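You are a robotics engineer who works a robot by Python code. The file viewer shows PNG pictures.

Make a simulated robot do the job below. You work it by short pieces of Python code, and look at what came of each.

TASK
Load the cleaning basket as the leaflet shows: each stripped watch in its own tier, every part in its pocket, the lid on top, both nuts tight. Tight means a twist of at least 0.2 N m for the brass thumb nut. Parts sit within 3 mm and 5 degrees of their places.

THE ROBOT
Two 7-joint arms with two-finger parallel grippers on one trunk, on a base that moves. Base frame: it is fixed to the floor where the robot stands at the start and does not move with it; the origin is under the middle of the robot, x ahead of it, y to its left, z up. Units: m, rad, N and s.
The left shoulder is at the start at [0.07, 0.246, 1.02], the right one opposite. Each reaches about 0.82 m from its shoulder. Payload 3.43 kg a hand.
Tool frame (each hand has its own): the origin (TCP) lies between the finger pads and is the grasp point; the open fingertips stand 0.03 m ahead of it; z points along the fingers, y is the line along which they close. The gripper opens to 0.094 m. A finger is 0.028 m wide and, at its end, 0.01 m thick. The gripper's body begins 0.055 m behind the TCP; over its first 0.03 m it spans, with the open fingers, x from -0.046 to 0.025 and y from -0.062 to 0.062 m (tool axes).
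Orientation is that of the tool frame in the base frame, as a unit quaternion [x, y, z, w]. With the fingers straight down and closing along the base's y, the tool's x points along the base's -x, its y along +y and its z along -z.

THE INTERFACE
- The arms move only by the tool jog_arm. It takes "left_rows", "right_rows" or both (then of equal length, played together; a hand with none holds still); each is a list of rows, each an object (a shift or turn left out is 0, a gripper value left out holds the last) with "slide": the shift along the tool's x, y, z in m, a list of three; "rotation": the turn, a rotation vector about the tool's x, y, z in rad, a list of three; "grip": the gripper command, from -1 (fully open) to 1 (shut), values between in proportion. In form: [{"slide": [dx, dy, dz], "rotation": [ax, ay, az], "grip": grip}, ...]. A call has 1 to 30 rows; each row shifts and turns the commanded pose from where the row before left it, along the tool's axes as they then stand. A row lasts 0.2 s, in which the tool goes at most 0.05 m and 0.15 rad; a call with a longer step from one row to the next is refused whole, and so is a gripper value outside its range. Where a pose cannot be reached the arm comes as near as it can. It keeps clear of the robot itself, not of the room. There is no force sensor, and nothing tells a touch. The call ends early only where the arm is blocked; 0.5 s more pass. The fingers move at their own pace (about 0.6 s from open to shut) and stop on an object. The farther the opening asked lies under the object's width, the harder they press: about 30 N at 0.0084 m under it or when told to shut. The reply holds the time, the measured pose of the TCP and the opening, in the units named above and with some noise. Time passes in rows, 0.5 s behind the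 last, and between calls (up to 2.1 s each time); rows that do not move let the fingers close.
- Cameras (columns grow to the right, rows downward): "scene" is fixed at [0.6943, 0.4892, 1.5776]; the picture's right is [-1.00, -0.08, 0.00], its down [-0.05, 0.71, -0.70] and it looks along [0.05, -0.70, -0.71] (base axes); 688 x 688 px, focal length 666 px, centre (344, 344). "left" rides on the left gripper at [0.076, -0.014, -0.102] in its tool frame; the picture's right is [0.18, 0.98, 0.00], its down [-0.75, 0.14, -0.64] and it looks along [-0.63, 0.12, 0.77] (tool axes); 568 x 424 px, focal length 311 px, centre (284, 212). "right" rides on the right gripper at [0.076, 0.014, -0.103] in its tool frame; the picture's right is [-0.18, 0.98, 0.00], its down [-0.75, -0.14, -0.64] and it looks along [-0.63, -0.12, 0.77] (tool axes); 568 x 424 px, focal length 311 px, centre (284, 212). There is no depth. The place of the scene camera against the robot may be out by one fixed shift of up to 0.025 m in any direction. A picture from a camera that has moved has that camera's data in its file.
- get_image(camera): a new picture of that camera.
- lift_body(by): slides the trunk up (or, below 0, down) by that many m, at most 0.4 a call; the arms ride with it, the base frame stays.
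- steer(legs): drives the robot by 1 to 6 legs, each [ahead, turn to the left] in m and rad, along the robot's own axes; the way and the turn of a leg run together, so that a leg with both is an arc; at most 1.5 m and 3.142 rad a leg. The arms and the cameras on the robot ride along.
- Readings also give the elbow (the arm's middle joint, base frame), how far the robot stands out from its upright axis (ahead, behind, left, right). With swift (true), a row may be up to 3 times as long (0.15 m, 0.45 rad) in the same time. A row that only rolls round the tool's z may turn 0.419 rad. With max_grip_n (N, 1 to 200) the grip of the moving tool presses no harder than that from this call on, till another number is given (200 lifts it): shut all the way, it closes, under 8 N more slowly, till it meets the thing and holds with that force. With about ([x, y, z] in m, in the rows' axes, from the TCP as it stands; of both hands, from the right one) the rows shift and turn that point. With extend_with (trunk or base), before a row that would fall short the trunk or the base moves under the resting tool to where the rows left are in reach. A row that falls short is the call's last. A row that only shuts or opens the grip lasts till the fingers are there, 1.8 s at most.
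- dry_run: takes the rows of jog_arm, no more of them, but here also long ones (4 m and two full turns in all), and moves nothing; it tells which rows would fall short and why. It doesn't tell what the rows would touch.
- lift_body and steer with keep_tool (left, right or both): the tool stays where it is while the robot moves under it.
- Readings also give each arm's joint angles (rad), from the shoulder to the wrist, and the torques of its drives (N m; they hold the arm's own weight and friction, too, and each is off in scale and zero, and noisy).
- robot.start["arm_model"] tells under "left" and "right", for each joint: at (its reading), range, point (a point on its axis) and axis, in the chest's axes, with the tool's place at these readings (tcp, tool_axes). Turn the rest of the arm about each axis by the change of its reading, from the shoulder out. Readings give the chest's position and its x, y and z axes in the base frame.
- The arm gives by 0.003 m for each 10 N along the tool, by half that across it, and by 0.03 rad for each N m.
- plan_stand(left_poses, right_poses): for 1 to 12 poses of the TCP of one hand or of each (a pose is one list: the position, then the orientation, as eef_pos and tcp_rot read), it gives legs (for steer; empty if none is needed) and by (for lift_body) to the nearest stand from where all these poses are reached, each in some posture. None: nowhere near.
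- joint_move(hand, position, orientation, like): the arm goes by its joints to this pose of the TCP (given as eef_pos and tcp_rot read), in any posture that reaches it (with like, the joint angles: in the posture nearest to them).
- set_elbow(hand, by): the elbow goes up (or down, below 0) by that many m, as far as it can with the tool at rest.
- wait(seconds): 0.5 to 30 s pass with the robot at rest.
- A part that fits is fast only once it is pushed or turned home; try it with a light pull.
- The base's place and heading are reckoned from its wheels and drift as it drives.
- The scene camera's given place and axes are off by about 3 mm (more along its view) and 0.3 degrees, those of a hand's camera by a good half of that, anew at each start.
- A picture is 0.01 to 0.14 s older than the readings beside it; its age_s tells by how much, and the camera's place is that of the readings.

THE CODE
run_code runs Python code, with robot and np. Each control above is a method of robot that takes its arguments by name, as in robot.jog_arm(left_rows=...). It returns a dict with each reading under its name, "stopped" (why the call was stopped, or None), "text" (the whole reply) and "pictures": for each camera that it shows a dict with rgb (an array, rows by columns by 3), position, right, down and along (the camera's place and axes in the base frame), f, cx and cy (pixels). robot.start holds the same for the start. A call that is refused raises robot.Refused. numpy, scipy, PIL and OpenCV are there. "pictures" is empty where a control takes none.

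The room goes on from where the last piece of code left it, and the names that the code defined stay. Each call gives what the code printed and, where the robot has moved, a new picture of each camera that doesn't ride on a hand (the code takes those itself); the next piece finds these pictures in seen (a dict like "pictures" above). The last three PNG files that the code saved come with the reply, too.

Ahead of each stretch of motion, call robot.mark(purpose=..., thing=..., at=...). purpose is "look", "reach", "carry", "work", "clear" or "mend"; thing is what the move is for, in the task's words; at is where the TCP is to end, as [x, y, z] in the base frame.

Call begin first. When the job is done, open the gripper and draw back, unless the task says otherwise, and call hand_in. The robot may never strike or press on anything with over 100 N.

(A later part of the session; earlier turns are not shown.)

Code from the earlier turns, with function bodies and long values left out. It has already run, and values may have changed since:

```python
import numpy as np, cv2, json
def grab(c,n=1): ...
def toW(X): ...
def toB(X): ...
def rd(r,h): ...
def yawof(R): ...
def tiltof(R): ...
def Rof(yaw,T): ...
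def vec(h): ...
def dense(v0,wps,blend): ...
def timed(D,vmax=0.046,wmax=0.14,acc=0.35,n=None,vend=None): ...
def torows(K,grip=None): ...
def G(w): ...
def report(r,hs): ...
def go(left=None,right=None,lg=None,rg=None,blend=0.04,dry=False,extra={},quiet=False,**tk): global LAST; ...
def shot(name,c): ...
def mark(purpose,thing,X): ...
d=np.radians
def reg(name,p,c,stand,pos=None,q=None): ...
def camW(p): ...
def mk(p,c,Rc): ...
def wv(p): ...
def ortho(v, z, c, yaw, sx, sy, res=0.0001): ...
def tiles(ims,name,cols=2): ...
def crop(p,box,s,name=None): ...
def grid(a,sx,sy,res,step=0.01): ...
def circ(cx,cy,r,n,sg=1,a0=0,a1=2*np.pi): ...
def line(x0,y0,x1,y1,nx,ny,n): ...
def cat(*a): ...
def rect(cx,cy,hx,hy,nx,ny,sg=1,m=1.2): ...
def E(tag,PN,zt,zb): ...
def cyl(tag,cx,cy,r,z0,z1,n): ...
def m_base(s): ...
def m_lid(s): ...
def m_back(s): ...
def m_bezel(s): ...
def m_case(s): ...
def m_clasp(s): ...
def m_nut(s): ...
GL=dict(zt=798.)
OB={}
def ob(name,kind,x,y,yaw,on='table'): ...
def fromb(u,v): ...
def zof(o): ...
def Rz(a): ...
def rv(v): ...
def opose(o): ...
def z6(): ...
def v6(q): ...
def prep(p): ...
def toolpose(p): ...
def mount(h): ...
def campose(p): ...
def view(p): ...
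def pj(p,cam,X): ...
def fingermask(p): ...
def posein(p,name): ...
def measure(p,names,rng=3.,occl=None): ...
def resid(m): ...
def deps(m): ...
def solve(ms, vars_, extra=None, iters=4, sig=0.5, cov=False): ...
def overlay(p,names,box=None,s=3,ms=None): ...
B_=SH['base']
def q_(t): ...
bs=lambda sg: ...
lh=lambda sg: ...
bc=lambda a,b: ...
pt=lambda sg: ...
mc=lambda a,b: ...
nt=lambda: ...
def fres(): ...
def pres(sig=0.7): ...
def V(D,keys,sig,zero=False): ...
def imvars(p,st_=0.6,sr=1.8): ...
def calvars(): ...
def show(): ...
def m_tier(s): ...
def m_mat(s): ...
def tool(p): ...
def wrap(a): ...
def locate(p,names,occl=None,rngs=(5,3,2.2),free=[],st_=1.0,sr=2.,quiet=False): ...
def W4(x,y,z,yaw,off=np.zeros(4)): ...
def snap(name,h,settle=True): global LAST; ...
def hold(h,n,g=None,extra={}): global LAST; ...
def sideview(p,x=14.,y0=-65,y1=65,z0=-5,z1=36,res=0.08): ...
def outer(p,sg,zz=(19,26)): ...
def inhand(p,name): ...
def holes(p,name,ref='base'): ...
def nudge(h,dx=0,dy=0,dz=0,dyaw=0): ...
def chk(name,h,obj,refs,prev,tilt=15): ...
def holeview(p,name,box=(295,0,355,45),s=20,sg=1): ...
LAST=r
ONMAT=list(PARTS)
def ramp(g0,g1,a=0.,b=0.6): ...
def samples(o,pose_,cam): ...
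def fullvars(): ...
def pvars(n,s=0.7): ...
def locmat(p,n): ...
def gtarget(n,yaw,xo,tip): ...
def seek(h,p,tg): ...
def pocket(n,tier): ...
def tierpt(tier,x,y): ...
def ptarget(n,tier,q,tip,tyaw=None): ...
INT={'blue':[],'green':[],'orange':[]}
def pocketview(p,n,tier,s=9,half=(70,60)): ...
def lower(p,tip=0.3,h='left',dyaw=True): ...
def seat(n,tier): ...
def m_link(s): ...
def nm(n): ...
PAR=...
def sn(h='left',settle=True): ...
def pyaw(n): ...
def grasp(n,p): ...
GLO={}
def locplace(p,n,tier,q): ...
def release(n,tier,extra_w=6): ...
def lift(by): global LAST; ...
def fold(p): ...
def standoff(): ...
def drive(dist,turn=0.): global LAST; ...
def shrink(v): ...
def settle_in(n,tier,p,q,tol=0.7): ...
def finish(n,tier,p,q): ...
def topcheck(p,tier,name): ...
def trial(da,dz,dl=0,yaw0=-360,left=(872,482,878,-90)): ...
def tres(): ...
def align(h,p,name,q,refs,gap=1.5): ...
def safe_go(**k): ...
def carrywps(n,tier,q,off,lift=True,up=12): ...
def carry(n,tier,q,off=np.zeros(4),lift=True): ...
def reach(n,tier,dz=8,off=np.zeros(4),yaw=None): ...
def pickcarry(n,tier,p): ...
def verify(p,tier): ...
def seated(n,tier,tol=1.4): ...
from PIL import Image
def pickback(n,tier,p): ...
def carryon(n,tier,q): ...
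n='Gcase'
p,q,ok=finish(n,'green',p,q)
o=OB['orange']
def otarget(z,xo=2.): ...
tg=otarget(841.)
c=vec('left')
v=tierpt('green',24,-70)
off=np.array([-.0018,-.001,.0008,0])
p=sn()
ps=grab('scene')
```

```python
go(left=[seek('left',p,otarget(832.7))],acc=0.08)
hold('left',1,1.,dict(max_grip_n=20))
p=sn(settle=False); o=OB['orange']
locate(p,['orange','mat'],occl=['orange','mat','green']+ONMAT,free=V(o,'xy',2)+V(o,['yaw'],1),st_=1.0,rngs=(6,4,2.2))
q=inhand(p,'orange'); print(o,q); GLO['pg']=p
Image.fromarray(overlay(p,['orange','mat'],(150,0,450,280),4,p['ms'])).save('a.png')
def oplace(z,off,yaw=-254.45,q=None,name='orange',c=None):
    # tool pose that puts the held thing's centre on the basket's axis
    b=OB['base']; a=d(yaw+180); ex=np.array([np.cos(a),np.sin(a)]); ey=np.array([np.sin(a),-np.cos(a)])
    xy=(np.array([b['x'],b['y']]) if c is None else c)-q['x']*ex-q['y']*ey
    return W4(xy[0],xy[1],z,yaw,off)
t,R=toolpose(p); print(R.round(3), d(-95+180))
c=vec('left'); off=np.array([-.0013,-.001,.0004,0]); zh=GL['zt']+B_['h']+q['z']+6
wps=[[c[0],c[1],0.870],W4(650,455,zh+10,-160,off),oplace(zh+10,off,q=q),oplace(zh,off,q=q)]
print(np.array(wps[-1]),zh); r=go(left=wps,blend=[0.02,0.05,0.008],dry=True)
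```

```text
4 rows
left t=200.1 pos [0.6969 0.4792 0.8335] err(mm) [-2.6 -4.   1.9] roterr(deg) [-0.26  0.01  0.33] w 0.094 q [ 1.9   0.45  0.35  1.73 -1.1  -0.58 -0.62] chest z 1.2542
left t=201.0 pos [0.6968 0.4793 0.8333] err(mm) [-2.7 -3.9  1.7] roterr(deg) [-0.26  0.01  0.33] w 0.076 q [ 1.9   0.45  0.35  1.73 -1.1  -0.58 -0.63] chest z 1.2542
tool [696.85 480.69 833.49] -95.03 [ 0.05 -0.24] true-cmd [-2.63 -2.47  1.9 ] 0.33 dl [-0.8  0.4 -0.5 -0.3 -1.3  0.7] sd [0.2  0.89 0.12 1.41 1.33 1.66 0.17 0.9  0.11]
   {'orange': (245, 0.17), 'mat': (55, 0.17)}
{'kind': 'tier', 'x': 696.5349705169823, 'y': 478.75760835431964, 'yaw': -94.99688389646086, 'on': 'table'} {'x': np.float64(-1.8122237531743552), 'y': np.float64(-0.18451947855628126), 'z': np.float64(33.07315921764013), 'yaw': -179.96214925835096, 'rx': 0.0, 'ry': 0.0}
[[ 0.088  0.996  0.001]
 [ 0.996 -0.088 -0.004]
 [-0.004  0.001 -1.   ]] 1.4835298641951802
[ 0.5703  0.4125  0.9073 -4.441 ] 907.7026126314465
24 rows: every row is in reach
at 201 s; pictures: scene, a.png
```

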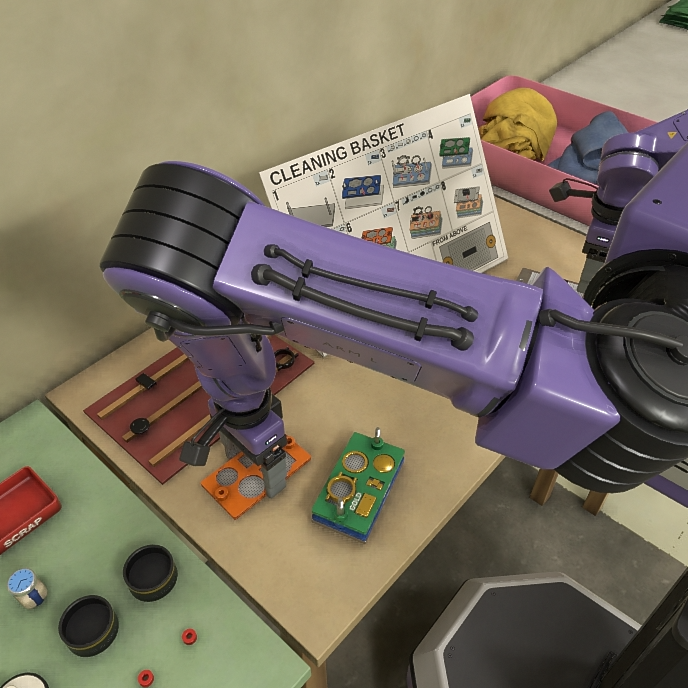

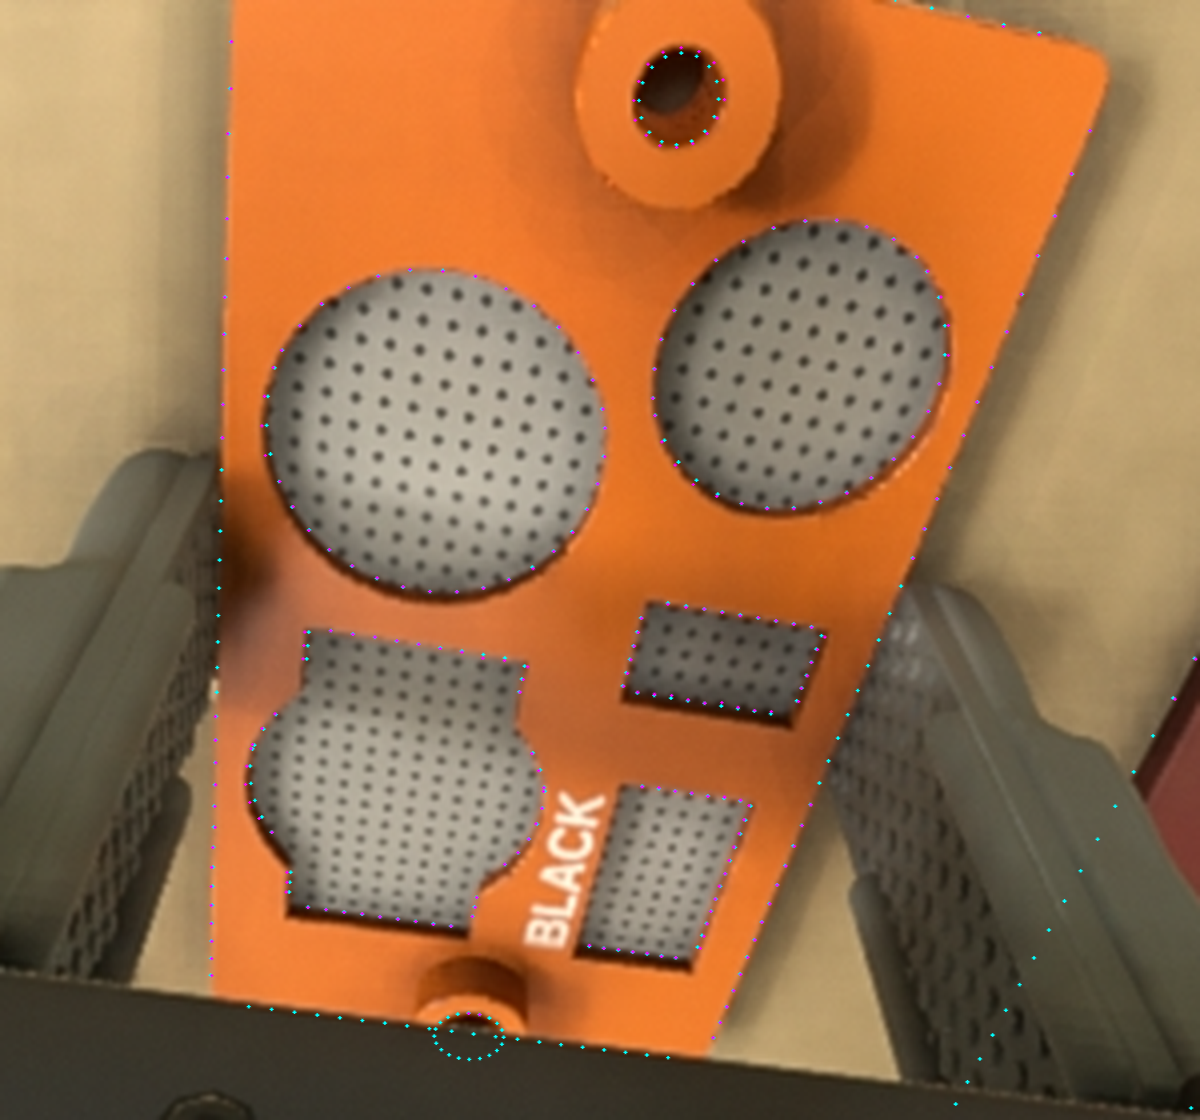

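```python
mark('carry','orange tier',oplace(GL['zt']+38.8+q['z'],np.zeros(4),q=q)[:3])
OB['orange0']=dict(OB['orange']); OB['orange']['on']='hand'
go(left=wps,blend=[0.02,0.05,0.008],vend=0.1)
p=sn(); p['held']={'orange':dict(q)}; q=p['held']['orange']
locate(p,['orange','mat']+ONMAT,free=V(q,'xyz',1.5)+V(q,['yaw'],1)+V(q,['rx','ry'],15)); print({k:round(float(v),2) for k,v in q.items()})
print(holes(p,'orange'))
Image.fromarray(overlay(p,['orange','mat','green']+ONMAT,None,2,p['ms'])).save('a.png')
```

```text
27 rows
left t=206.8 pos [0.5688 0.4116 0.909 ] err(mm) [-1.5 -0.9  1.7] roterr(deg) [ 0.07 -0.15  0.19] w 0.076 q [ 2.04  0.66  0.53  2.31 -1.55 -0.92 -2.65] chest z 1.2549
tool [568.68 412.03 909.87] 105.85 [0.09 0.06] true-cmd [-1.62 -0.52  2.57] 0.3 dl [ 0.  0.  0. -0.  0. -0.] sd [1.   1.   1.   2.   2.   2.   0.08 0.04 0.14 0.07 4.03 2.48]
   {'orange': (245, 0.18)}
{'x': -1.8, 'y': -0.06, 'z': 33.09, 'yaw': -179.96, 'rx': 1.51, 'ry': 2.08}
[[-0.7343  0.3733  8.0621]
 [-0.0648  0.5618  8.2367]]
at 207 s; pictures: scene, a.png
```

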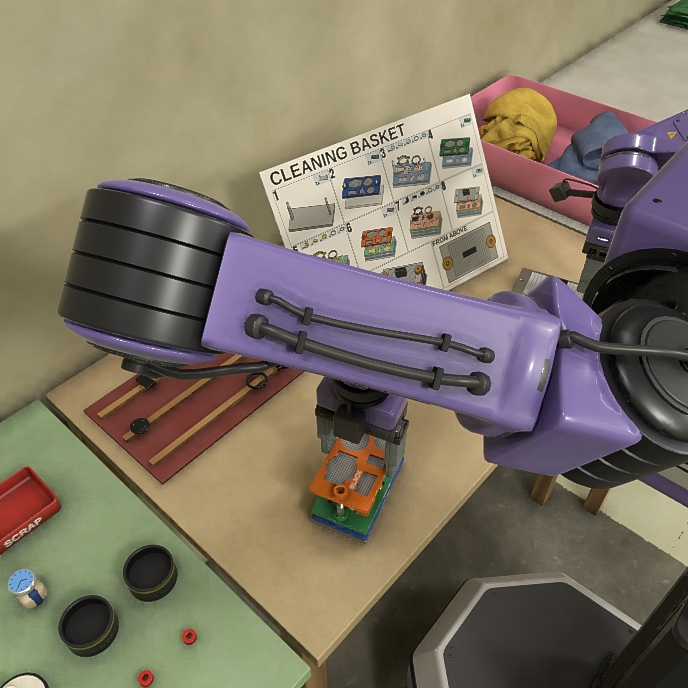

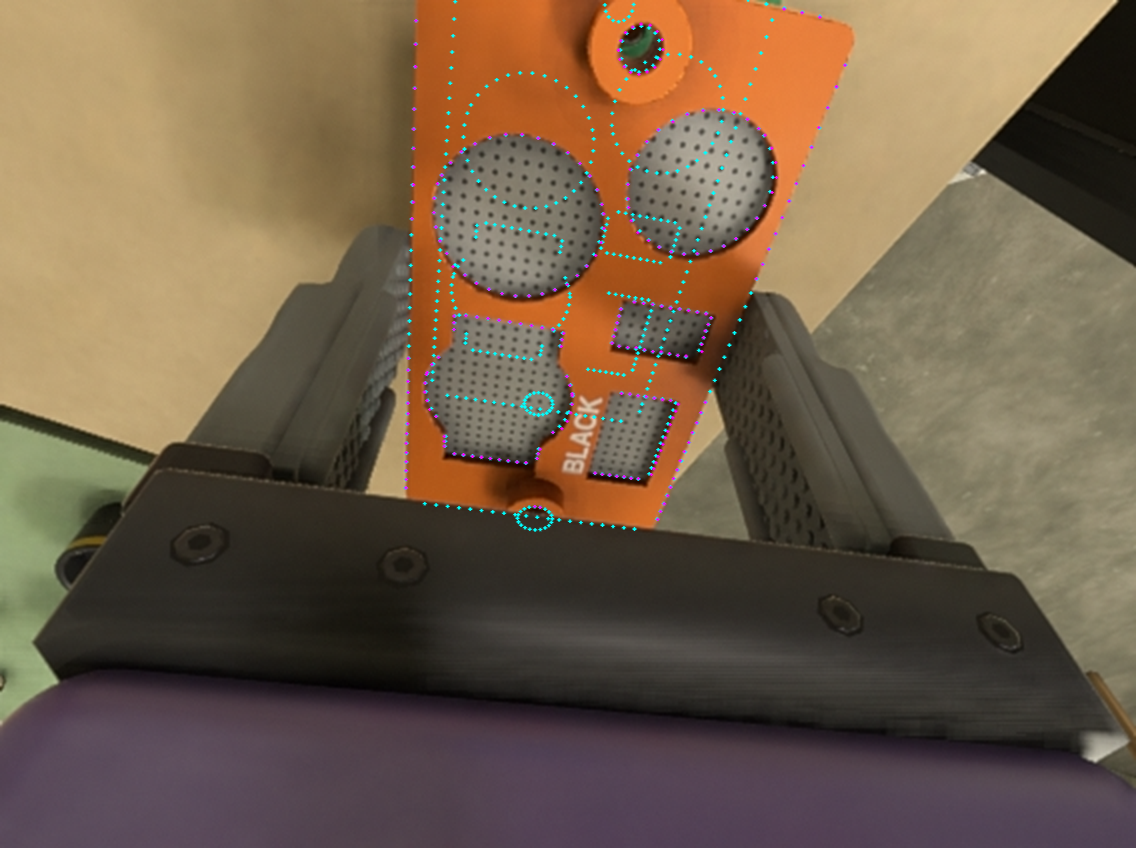

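```python
a1=holeview(p,'orange',(298,0,346,48),18,-1)
a2=overlay(p,['orange','green','blue'],(350,0,410,30),14,p['ms'])
tiles([a1,a2],'a.png')
ps=seen['scene']; print(ps.keys() if isinstance(ps,dict) else ps)
ps=grab('scene'); crop(ps,(295,425,415,555),8,'b.png'); print(ps.keys())
```

```text
dict_keys(['position', 'right', 'down', 'along', 'f', 'cx', 'cy', 'age_s', 'rgb'])
dict_keys(['position', 'right', 'down', 'along', 'f', 'cx', 'cy', 'age_s', 'rgb'])
at 207 s; pictures: a.png, b.png
```

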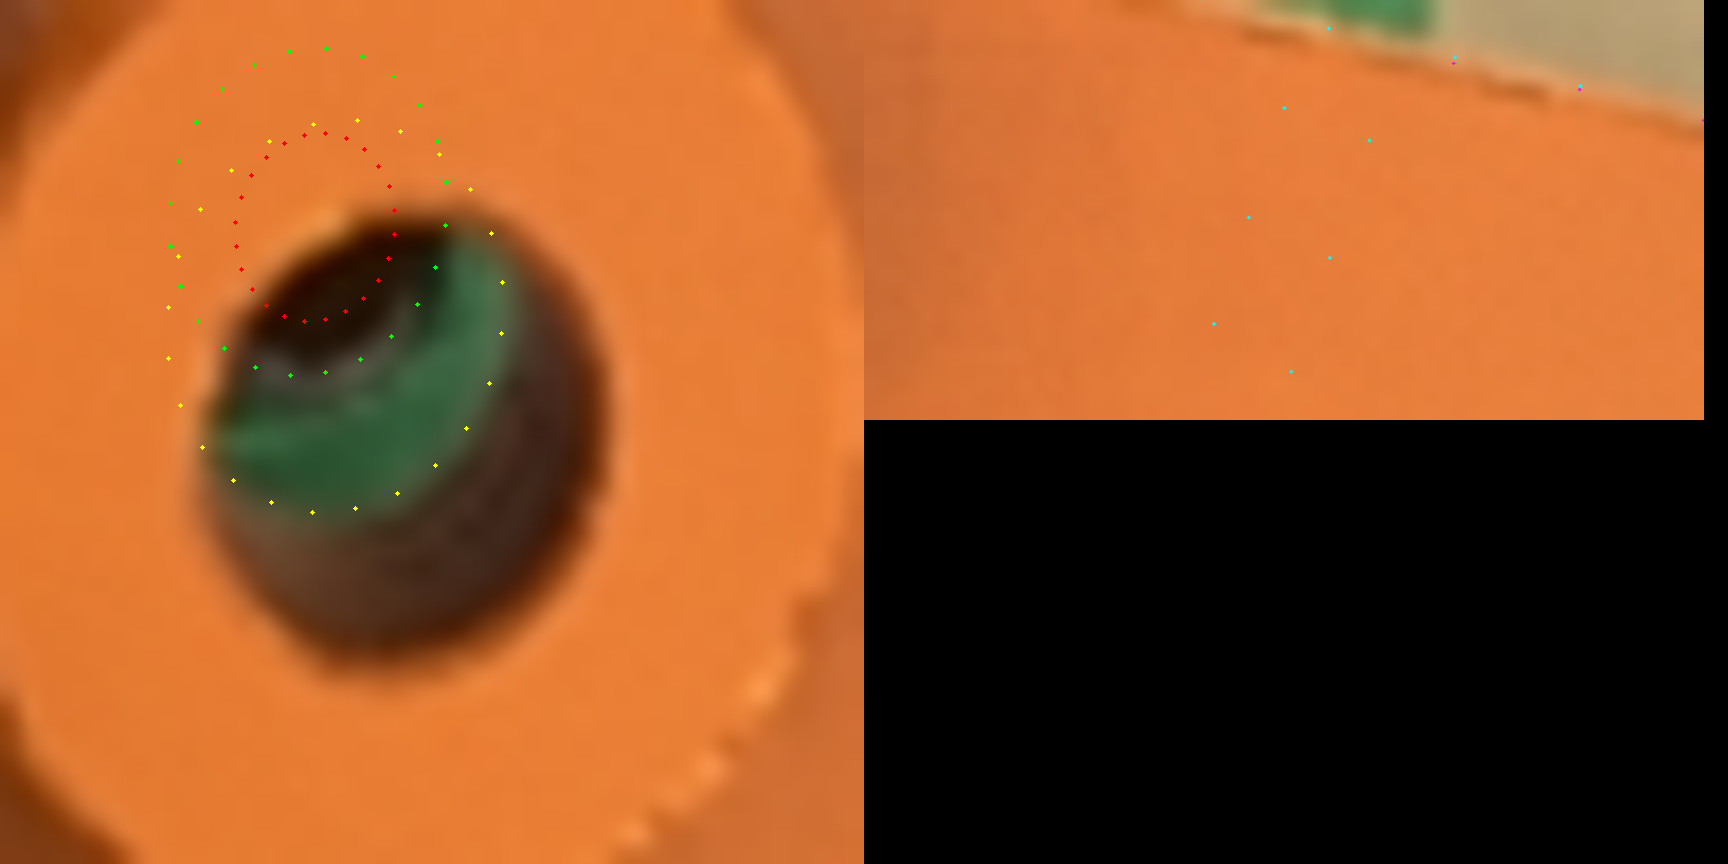

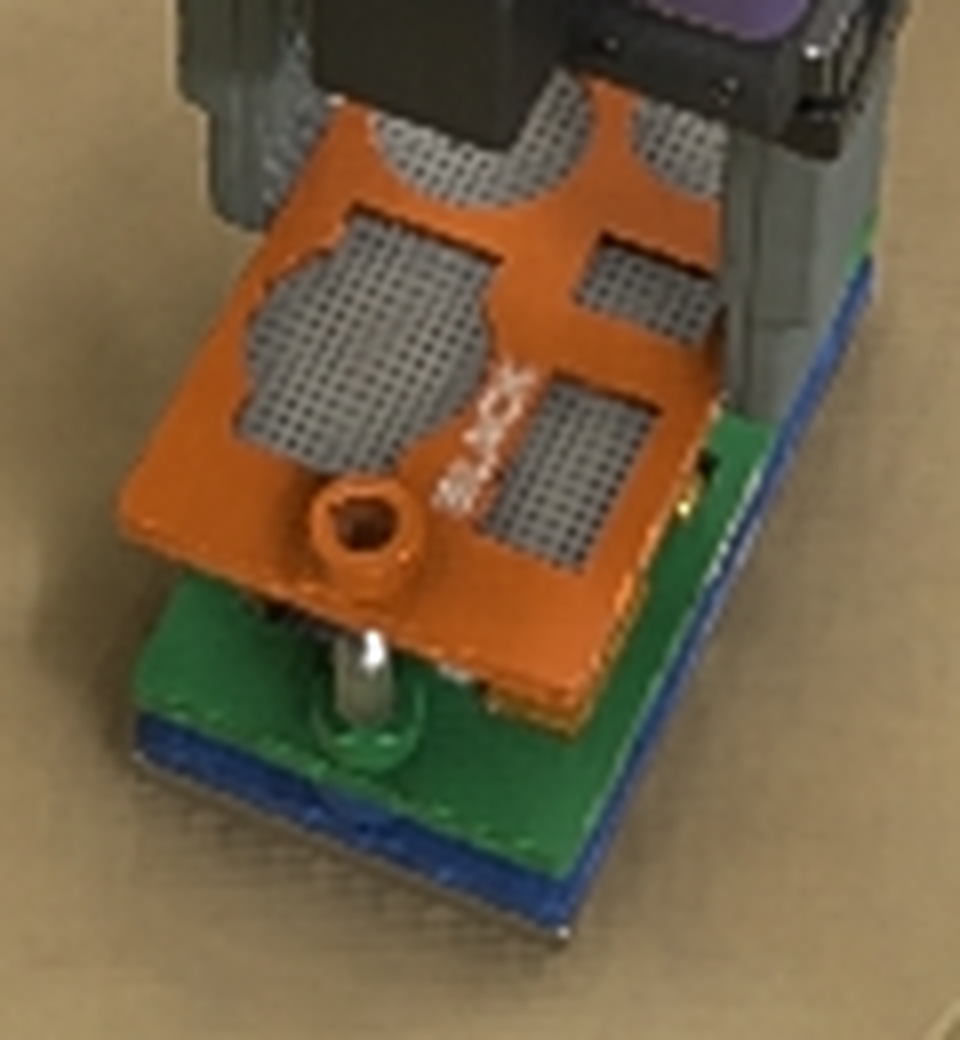

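```python
t,R=posein(p,'orange'); ps=shot('S207','scene'); prep(ps)
OB['tmp']=dict(kind='tier',x=t[0],y=t[1],yaw=float(np.degrees(np.arctan2(R[1,0],R[0,0]))),on='stack',dz=t[2]-GL['zt'])
print(OB['tmp'])
Image.fromarray(overlay(ps,['tmp','green'],(295,425,415,555),8)).save('b.png')
```

```text
{'kind': 'tier', 'x': np.float64(568.2909396798276), 'y': np.float64(413.81245115184134), 'yaw': 105.88571780282744, 'on': 'stack', 'dz': np.float64(76.35201279863588)}
at 207 s; pictures: b.png
```

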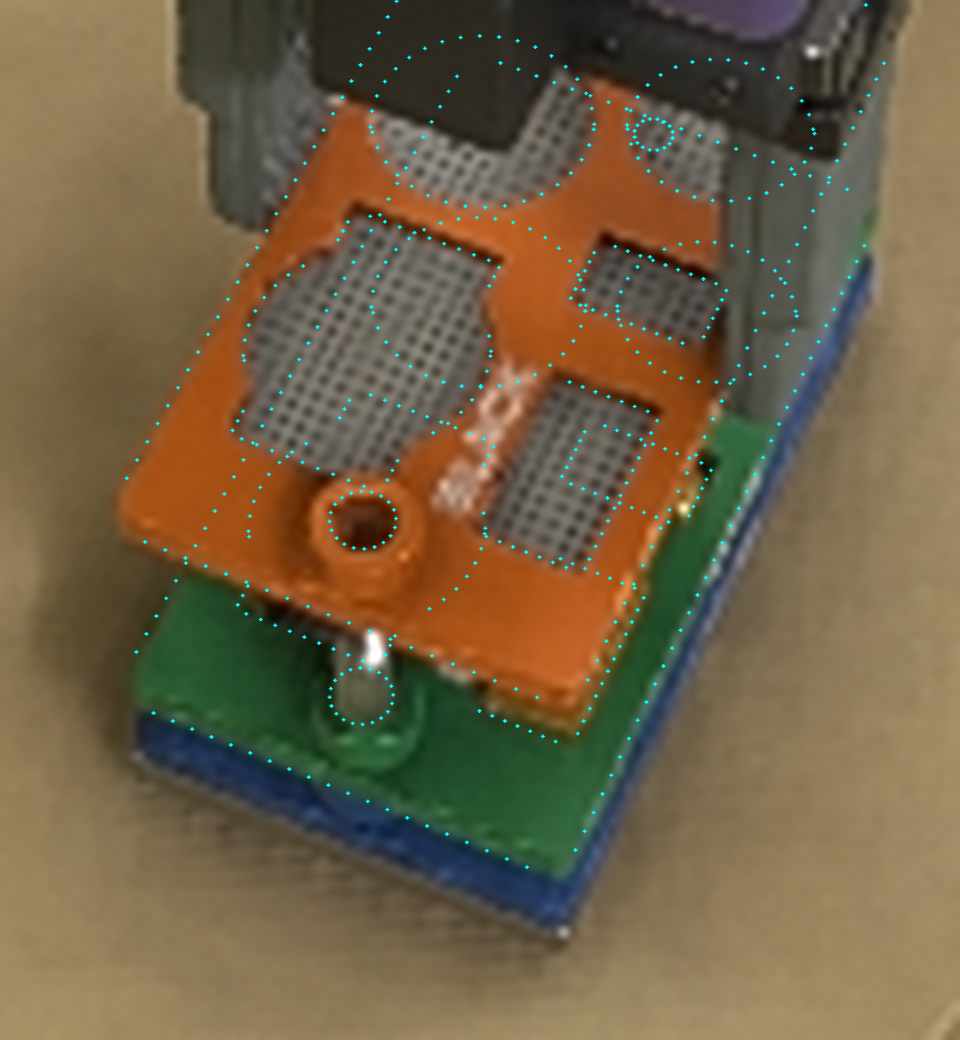

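```python
del OB['tmp']
go(left=[nudge('left',0.2,-0.1,-6.3,-0.2)],acc=0.05)
p=sn(); p['held']={'orange':dict(q)}; q=p['held']['orange']
locate(p,['orange'],free=V(q,'xyz',.5)+V(q,['yaw'],.5)+V(q,['rx','ry'],5))
print(holes(p,'orange')); print(np.round(LAST['left_torques'],2) if 'left_torques' in LAST else [k for k in LAST])
Image.fromarray(holeview(p,'orange',(298,0,346,48),18,-1)).save('a.png')
```

```text
4 rows
left t=208.2 pos [0.5685 0.41   0.9027] err(mm) [-2.  -2.5  1.7] roterr(deg) [ 0.07 -0.15 -0.03] w 0.076 q [ 2.02  0.65  0.53  2.3  -1.57 -0.91 -2.65] chest z 1.2549
tool [569.52 410.55 903.09] 105.34 [0.1  0.08] true-cmd [-0.98 -1.9   2.09] -0.01 dl [ 0.  0.  0.  0. -0. -0.] sd [1.   1.   1.   2.   2.   2.   0.07 0.04 0.13 0.07 3.19 2.22]
   {'orange': (245, 0.18)}
[[ 0.6672 -0.9352  1.2817]
 [ 0.2673 -1.0457  1.4005]]
['stopped', 'text', 'time', 'left_eef_pos', 'left_tcp_rot', 'left_width', 'left_joint angles', 'left_joint torques', 'left_elbow', 'right_eef_pos', 'right_tcp_rot', 'right_width', 'right_joint angles', 'right_joint torques', 'right_elbow', 'trunk travel left (down, up)', 'robot x, y, heading', 'stands out', 'chest position', 'chest axes', 'pictures']
at 209 s; pictures: scene, a.png
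```

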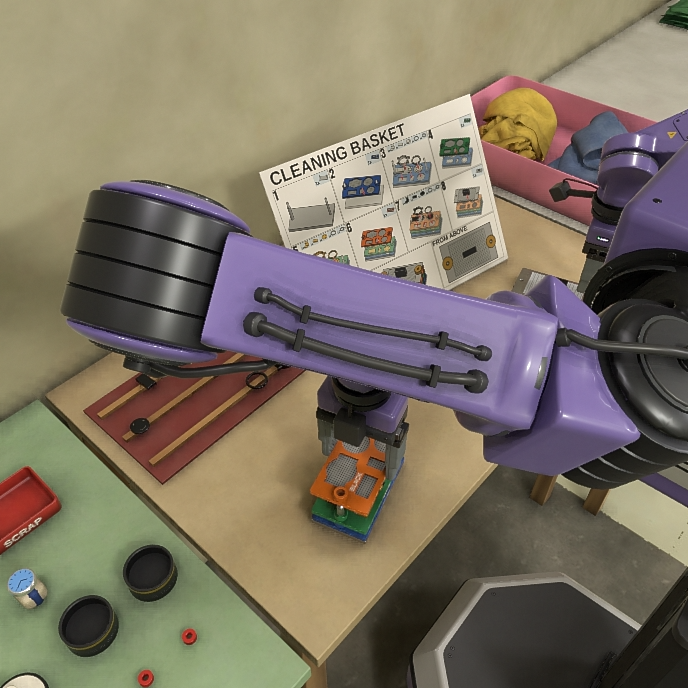

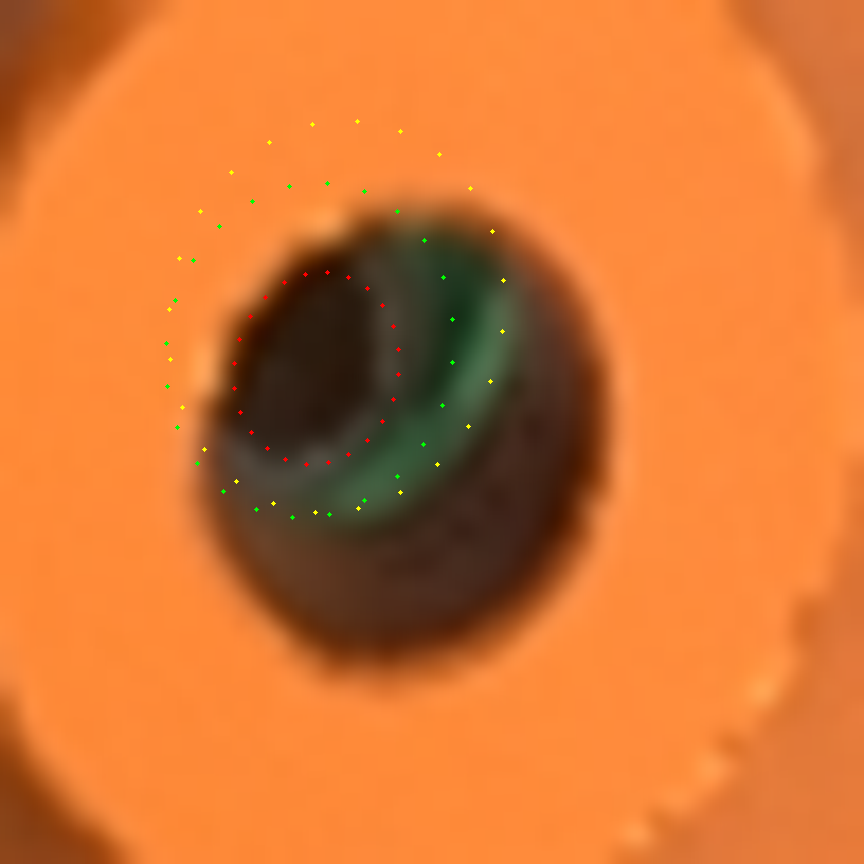

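```python
print(np.round(LAST['left_joint torques'],2))
go(left=[nudge('left',0,0.7,-1.),nudge('left',0,0.7,-15)],vmax=0.005,acc=0.05,blend=0.001)
p=sn(); p['held']={'orange':dict(q)}; q=p['held']['orange']
locate(p,['orange'],free=V(q,'xyz',.5)+V(q,['yaw'],.5)+V(q,['rx','ry'],15)); print({k:round(float(v),2) for k,v in q.items()})
print(holes(p,'orange')); print(np.round(LAST['left_joint torques'],2))
Image.fromarray(holeview(p,'orange',(298,0,346,48),18,-1)).save('a.png')
```

```text
[11.82 -1.83  4.72  0.51  0.05  0.05  0.05]
16 rows
left t=211.9 pos [0.5694 0.4111 0.8869] err(mm) [-1.1 -2.   0.9] roterr(deg) [ 0.07 -0.15 -0.03] w 0.076 q [ 1.97  0.63  0.52  2.27 -1.63 -0.88 -2.63] chest z 1.2549
tool [569.46 411.88 887.48] 105.35 [0.05 0.09] true-cmd [-1.04 -1.27  1.47] 0.0 dl [ 0.  0.  0. -0. -0. -0.] sd [1.   1.   1.   2.   2.   2.   0.08 0.04 0.13 0.07 4.01 2.45]
   {'orange': (245, 0.18)}
{'x': -1.77, 'y': -0.08, 'z': 33.08, 'yaw': -180.04, 'rx': 4.73, 'ry': 3.06}
[[  0.6404   0.3765 -14.3399]
 [  0.1744   0.2481 -14.1231]]
[12.5  -1.35  5.39  1.32 -0.01  0.05  0.04]
at 212 s; pictures: scene, a.png
```

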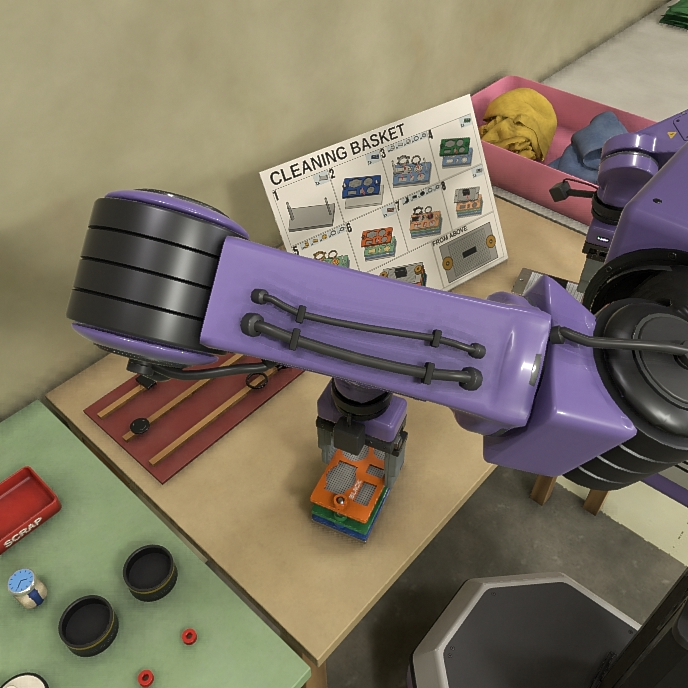

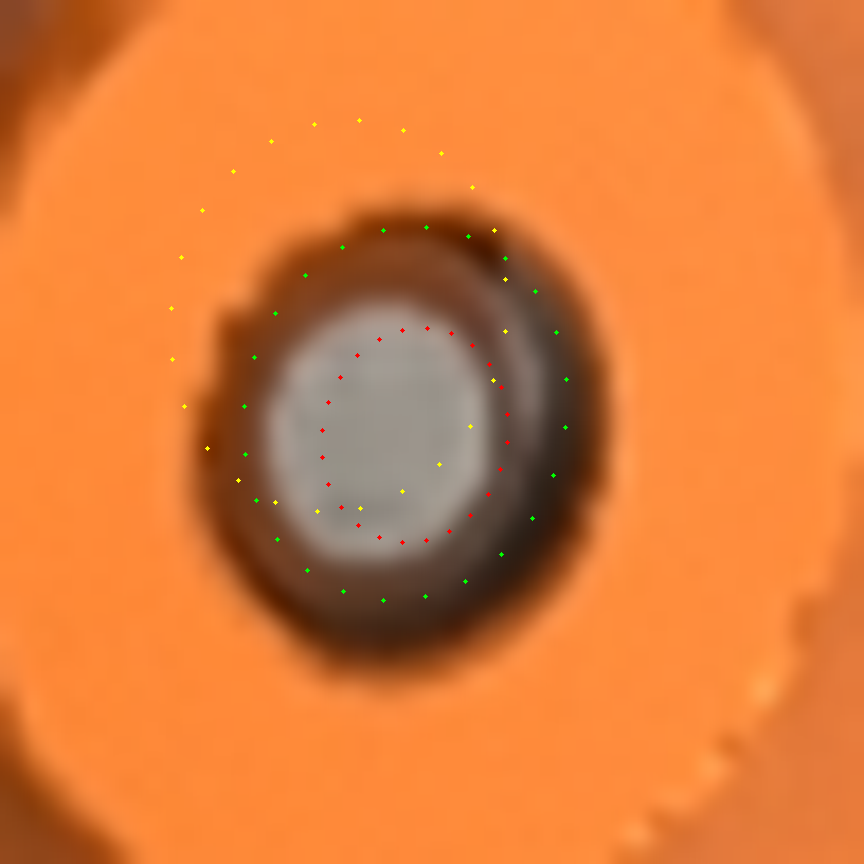

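```python
go(left=[nudge('left',0,0,-15.3)],vmax=0.009,acc=0.05)
p=sn(); p['held']={'orange':dict(q)}; q=p['held']['orange']
locate(p,['orange'],free=V(q,'xyz',.5)+V(q,['yaw'],.5)+V(q,['rx','ry'],15)); print({k:round(float(v),2) for k,v in q.items()})
print(holes(p,'orange'), posein(p,'orange')[0][2]-GL['zt']); print(np.round(LAST['left_joint torques'],2))
ps=grab('scene'); crop(ps,(295,425,415,555),7,'b.png')
```

```text
12 rows
left t=214.9 pos [0.5686 0.4103 0.8739] err(mm) [-1.9 -2.8  3.2] roterr(deg) [ 0.22 -0.08 -0.03] w 0.076 q [ 1.93  0.61  0.52  2.23 -1.66 -0.87 -2.61] chest z 1.255
tool [569.47 410.25 873.86] 105.32 [0.06 0.21] true-cmd [-1.03 -2.9   3.16] -0.03 dl [ 0. -0.  0.  0.  0.  0.] sd [1.   1.   1.   2.   2.   2.   0.08 0.04 0.13 0.06 3.93 2.47]
   {'orange': (240, 0.16)}
{'x': -1.76, 'y': -0.08, 'z': 33.06, 'yaw': -179.99, 'rx': 3.12, 'ry': 3.57}
[[  0.6476  -1.2014 -27.8438]
 [  0.2015  -1.3245 -27.8038]] 40.378774208941195
[11.01 -1.57  4.11  1.07 -0.07  0.32  0.  ]
at 215 s; pictures: scene, b.png
```

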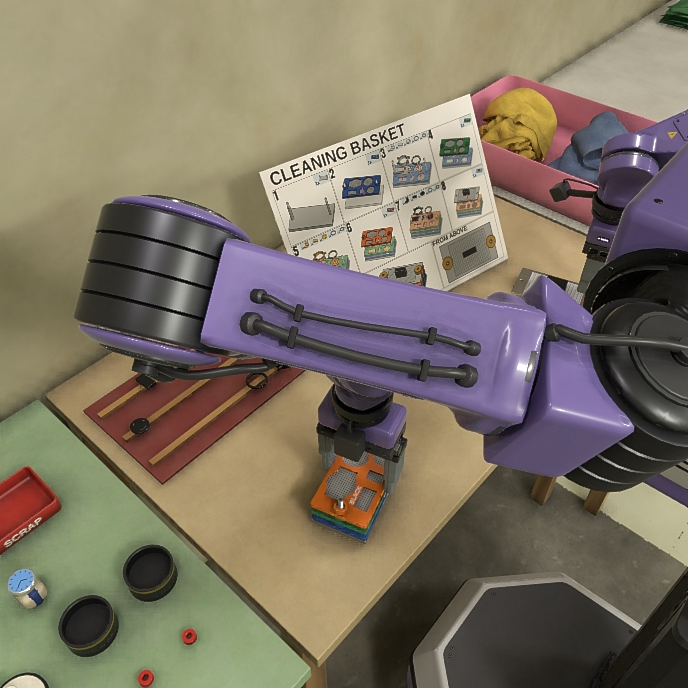

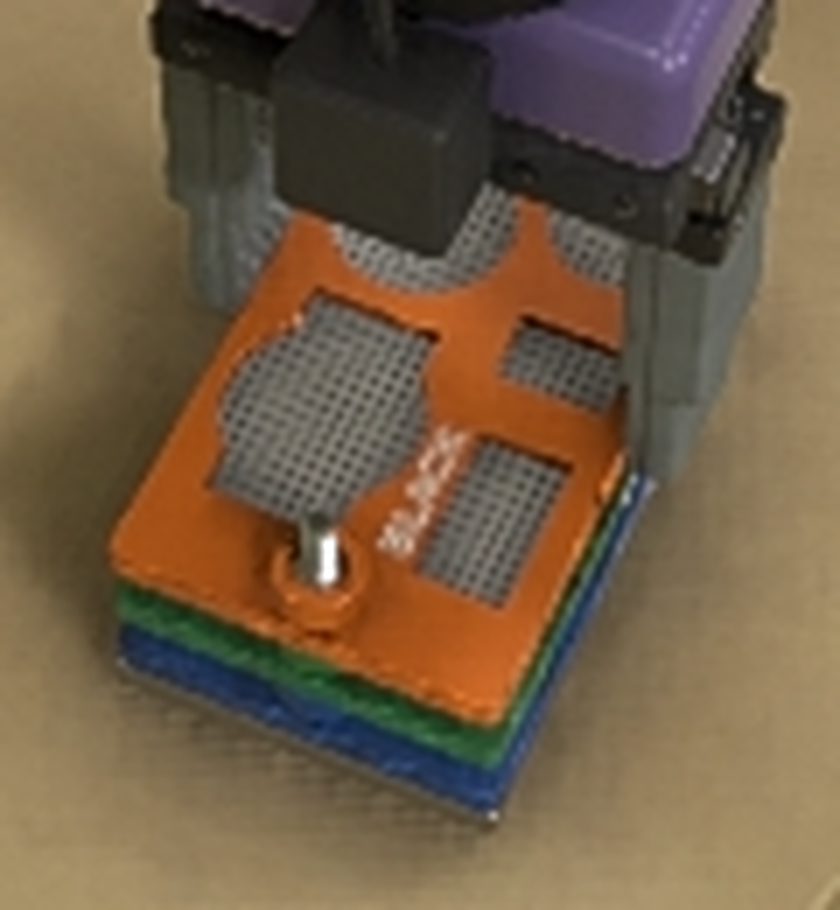

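```python
mark('clear','orange tier',vec('left')[:3]+[0,0,0.02])
hold('left',1,G(0.087))
p2=sn(settle=False); p2['held']={'orange':dict(q)}; q2=p2['held']['orange']
locate(p2,['orange'],free=V(q2,'xyz',1.5)+V(q2,['yaw'],.5)+V(q2,['rx','ry'],30)); print({k:round(float(v),2) for k,v in q2.items()})
t,R=posein(p2,'orange'); print(t,t[2]-GL['zt'],R.round(3)); print(holes(p2,'orange'))
OB['orange'].update(x=t[0],y=t[1],yaw=float(np.degrees(np.arctan2(R[1,0],R[0,0]))),on='stack',dz=39.1)
ps=shot('S216','scene'); prep(ps)
Image.fromarray(overlay(ps,['orange','green','blue'],(295,435,405,555),8)).save('b.png')
Image.fromarray(holeview(p2,'orange',(298,0,356,58),15,-1)).save('a.png')
```

```text
left t=216.0 pos [0.5686 0.4117 0.8717] err(mm) [-1.9 -1.5  1. ] roterr(deg) [ 0.22 -0.08 -0.03] w 0.0865 q [ 1.92  0.61  0.52  2.23 -1.67 -0.86 -2.6 ] chest z 1.2548
tool [569.21 412.43 871.3 ] 105.32 [0.   0.25] true-cmd [-1.29 -0.72  0.6 ] -0.03 dl [ 0. -0.  0. -0.  0. -0.] sd [1.   1.   1.   2.   2.   2.   0.08 0.04 0.13 0.06 3.75 2.42]
   {'orange': (254, 0.19)}
{'x': -0.98, 'y': -0.26, 'z': 30.82, 'yaw': -180.02, 'rx': 2.23, 'ry': 3.93}
[569.2026 413.5735 840.4785] 40.05165353165489 [[-0.264 -0.965 -0.003]
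 [ 0.965 -0.264 -0.001]
 [ 0.    -0.003  1.   ]]
[[  0.7576   0.2963 -28.132 ]
 [  0.2667   0.1609 -28.1699]]
at 216 s; pictures: scene, b.png, a.png
```

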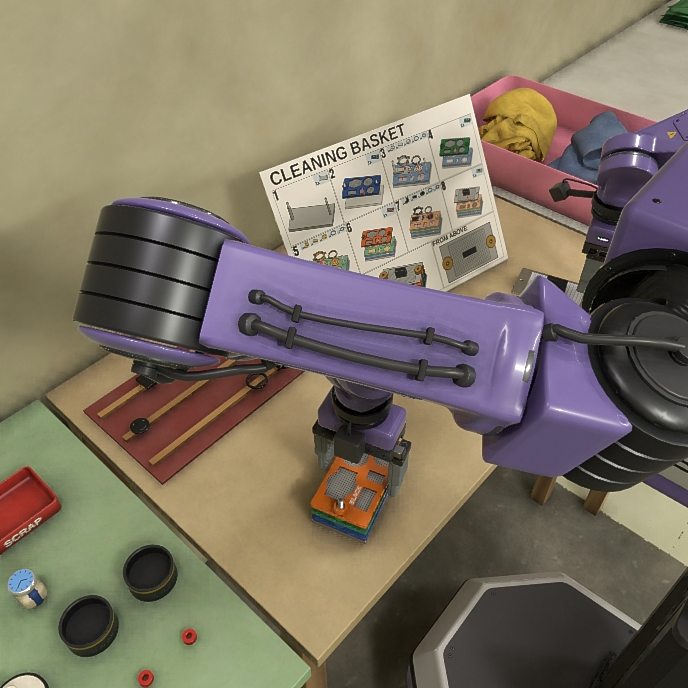

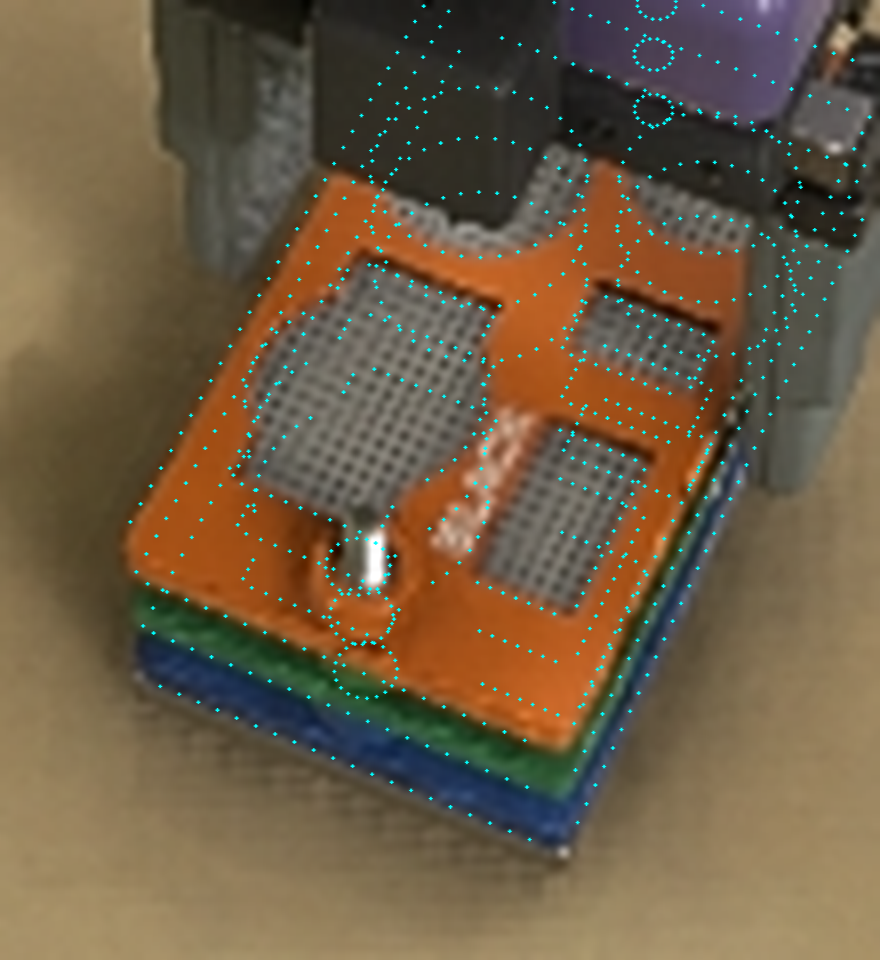

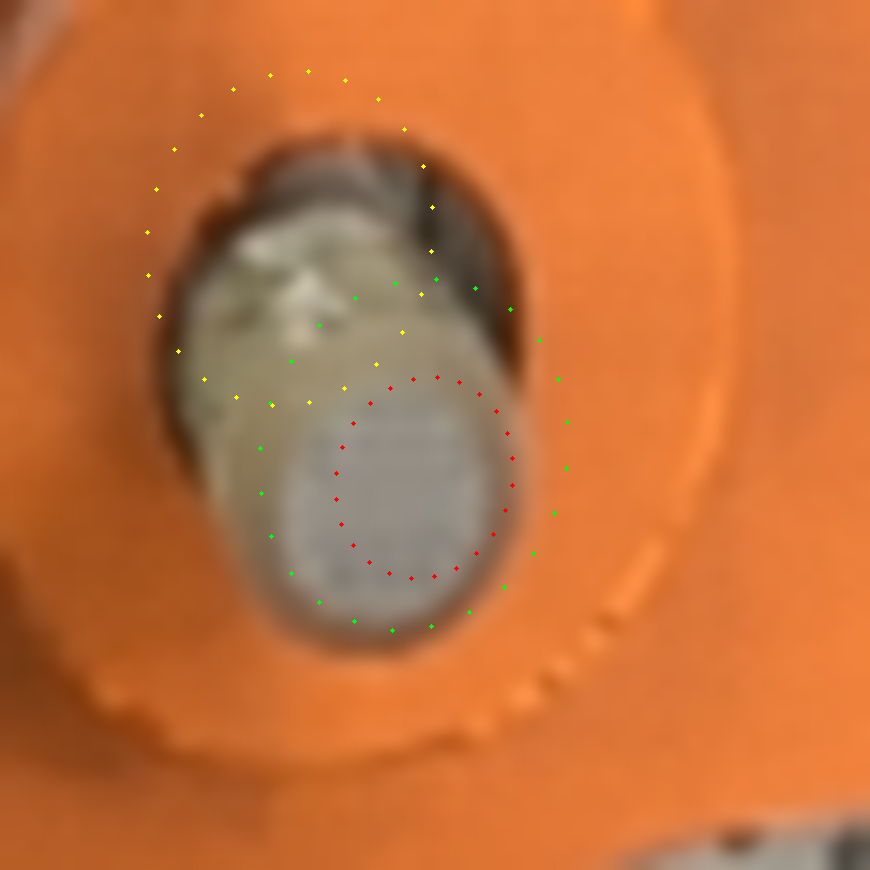

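```python
OB['orange']['dz']=39.4
def grasp(n,p):
    pr=PAR[OB[n]['kind']]; tg=gtarget(n,pyaw(n),pr['xo'],pr['tip'])
    go(left=[seek('left',p,tg)],acc=0.08)
    hold('left',1,1.,dict(max_grip_n=12))
    p=sn(settle=False)
    locate(p,['mat']+[k for k in ONMAT if k!=n],occl=['mat']+ONMAT,st_=1.5,quiet=True)
    q=inhand(p,n); t,R=toolpose(p); OB[n]['x']-=q['y']*R[0,1]; OB[n]['y']-=q['y']*R[1,1]
    p['st']=1.5; locmat(p,n); q=inhand(p,n); print('   inhand',{k:round(float(v),2) for k,v in q.items()})
    if OB[n]['kind'] in('link','clasp'): q['yaw']=round(q['yaw']/180)*180.+0.
    q['y']=0.; return p,q
def locplace(p,n,tier,q):
    p['held']={n:dict(q)}; q2=p['held'][n]
    fr=[(q2,'x',q['x'],0.8),(q2,'y',0.,0.4)]+([] if OB[n]['kind'] in('back','bezel') else [(q2,'yaw',q['yaw'],0.8)])
    p['skip']={tier:[OB[k]['kind'] for k in INT[tier]]}
    locate(p,[tier],occl=[tier,n,'base']+INT[tier],rngs=(8,5),st_=2.,quiet=True)
    locate(p,[tier,n],occl=[tier,n,'base']+INT[tier],free=fr,st_=p.get('st',1.5),rngs=(4,3,2.2))
    t,R=posein(p,n); X,yw=pocket(n,tier); e=t-X; ey=wrap(np.degrees(np.arctan2(R[1,0],R[0,0]))-yw); ey=(ey+90)%180-90
    if OB[n]['kind'] in('back','bezel'): ey=0.
    tt=tool(p)[0]; p['e']=np.r_[e[:2],tt[2]-30-X[2],ey]
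    print('   inhand',{k:round(float(v),2) for k,v in q2.items() if k in('x','y','z','yaw')},'part-pocket',e.round(2),'yaw',round(ey,2),'tips over tier',round(tt[2]-30-X[2],2)); return q2
def verify(p,tier):
    p['skip']={tier:[OB[k]['kind'] for k in INT[tier]]+['hb','hs']}
    fr=sum([pvars(n,1.) for n in INT[tier]],[])
    locate(p,[tier],occl=[tier,'base']+INT[tier],rngs=(9,6,3),st_=2.,quiet=True)
    locate(p,[tier]+INT[tier],occl=['base',tier]+INT[tier],free=fr,st_=p.get('st',1.5),rngs=(4,3,2.2))
    for n in INT[tier]:
        X,yw=pocket(n,tier); e=Rz(-d(yw))@(np.r_[OB[n]['x'],OB[n]['y'],X[2]]-X); print('  ',n,'in tier frame',e[:2].round(2),round(wrap(OB[n]['yaw']-yw),1))
OFFM=np.array([-.002,-.001,.001,0]); OFFB=np.array([-.0013,-.0007,.0003,0])
n='Kback'
p=reach(n,'orange',off=OFFM)
Image.fromarray(overlay(p,['mat']+ONMAT,None,2,p['ms'])).save('a.png')
```

```text
27 rows
left t=221.8 pos [0.8738 0.543  0.8533] err(mm) [-1.4 -0.4  3.1] roterr(deg) [0.31 0.1  0.19] w 0.0405 q [ 1.55  0.31  0.51  0.73 -0.35 -1.1  -1.2 ] chest z 1.2547
tool [872.16 542.74 853.3 ] -91.23 [-0.01  0.31] true-cmd [-3.11 -0.64  3.12] 0.21 dl [-1.9 -0.3 -0.4 -0.  -1.2  1.2] sd [0.11 0.1  0.12 1.84 1.38 0.94 0.18 0.19]
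   {'mat': (153, 0.14), 'Kback': (38, 0.45)}
   Kback 873.33 538.68 0.0
at 222 s; pictures: scene, a.png
```

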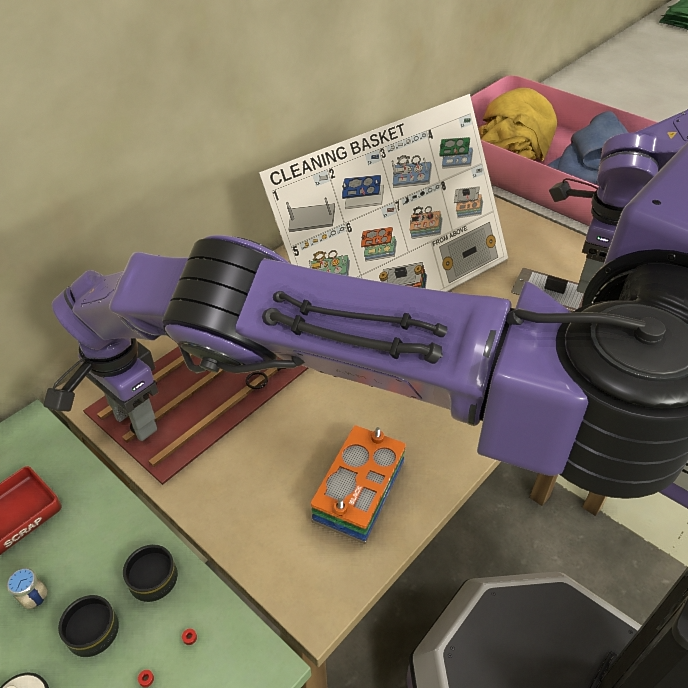

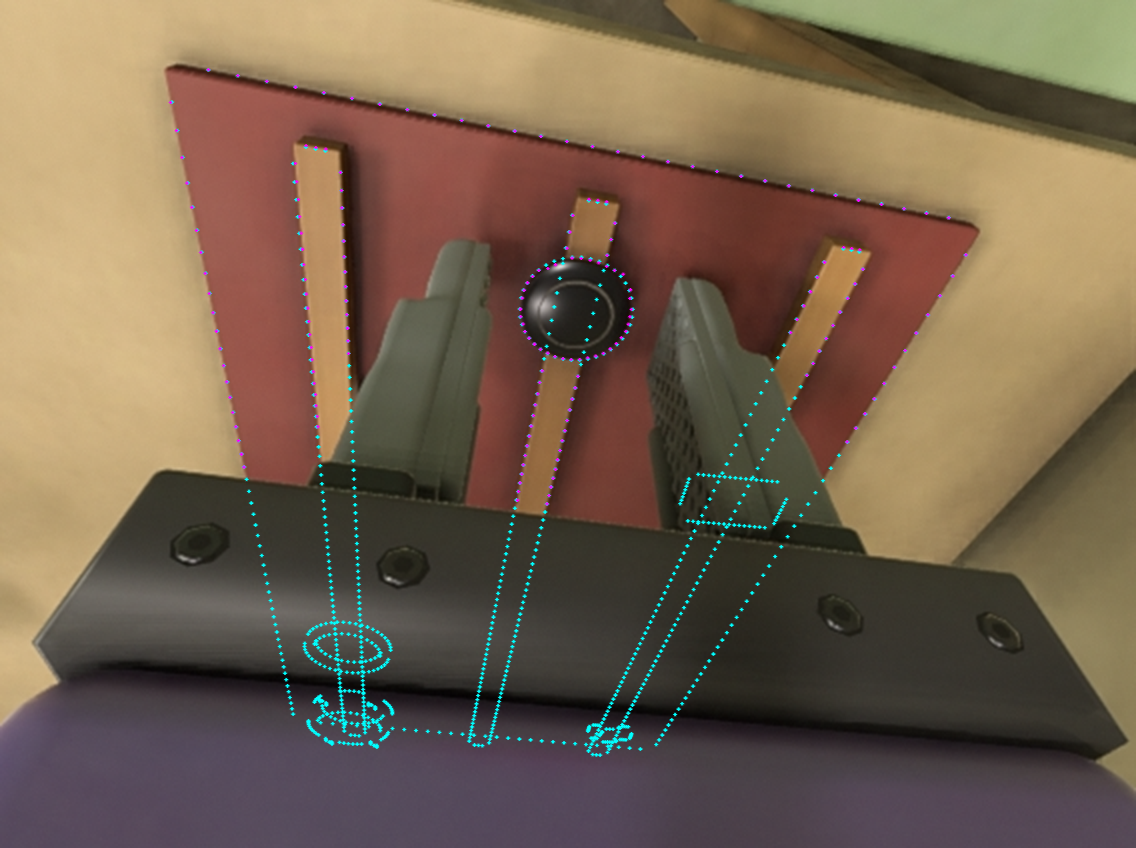

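```python
ps=shot('S222','scene'); prep(ps)
Image.fromarray(overlay(ps,['orange'],(300,415,415,555),7)).save('c.png')
p,q=pickcarry(n,'orange',p)
```

```text
4 rows
left t=223.4 pos [0.8757 0.542  0.843 ] err(mm) [-0.9 -1.3  2.9] roterr(deg) [0.11 0.2  0.04] w 0.0405 q [ 1.5   0.29  0.52  0.65 -0.34 -1.12 -1.22] chest z 1.2547
left t=224.8 pos [0.8751 0.5427 0.8416] err(mm) [-1.4 -0.6  1.5] roterr(deg) [0.11 0.2  0.04] w 0.0269 q [ 1.5   0.29  0.52  0.65 -0.34 -1.11 -1.22] chest z 1.2547
tool [873.86 543.69 842.37] -91.67 [-0.07  0.12] true-cmd [-2.68  0.37  2.31] -0.03 dl [-1.4  0.3 -0.6  0.1 -1.5  0.2] sd [0.1  0.09 0.11 1.8  1.34 0.93 0.3  0.21]
   {'mat': (166, 0.13), 'Kback': (17, 0.26)}
   Kback 873.61 539.26 0.0
   inhand {'x': -4.49, 'y': -0.08, 'z': 29.58, 'yaw': -88.33, 'rx': 0.0, 'ry': 0.0}
14 rows
left t=227.9 pos [0.5568 0.3769 0.8843] err(mm) [-3.1 -1.8  2.9] roterr(deg) [ 0.07 -0.15 -0.14] w 0.027 q [ 2.29 -0.32  0.24  2.27 -0.61  0.04 -0.32] chest z 1.2528
tool [557.72 378.13 883.98] -74.91 [0.1  0.07] true-cmd [-2.23 -0.59  2.55] -0.21 dl [ 0.6  0.5 -1.   0.1 -0.1  0.6] sd [0.12 0.11 0.21 1.75 1.9  1.39 0.17 0.27]
   {'orange': (150, 0.18), 'Kback': (21, 0.21)}
   inhand {'x': -4.35, 'y': 0.03, 'z': 29.58, 'yaw': -88.33} part-pocket [-0.9   0.29  8.96] yaw 0.0 tips over tier 8.55
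at 228 s; pictures: scene, c.png, b.png
```

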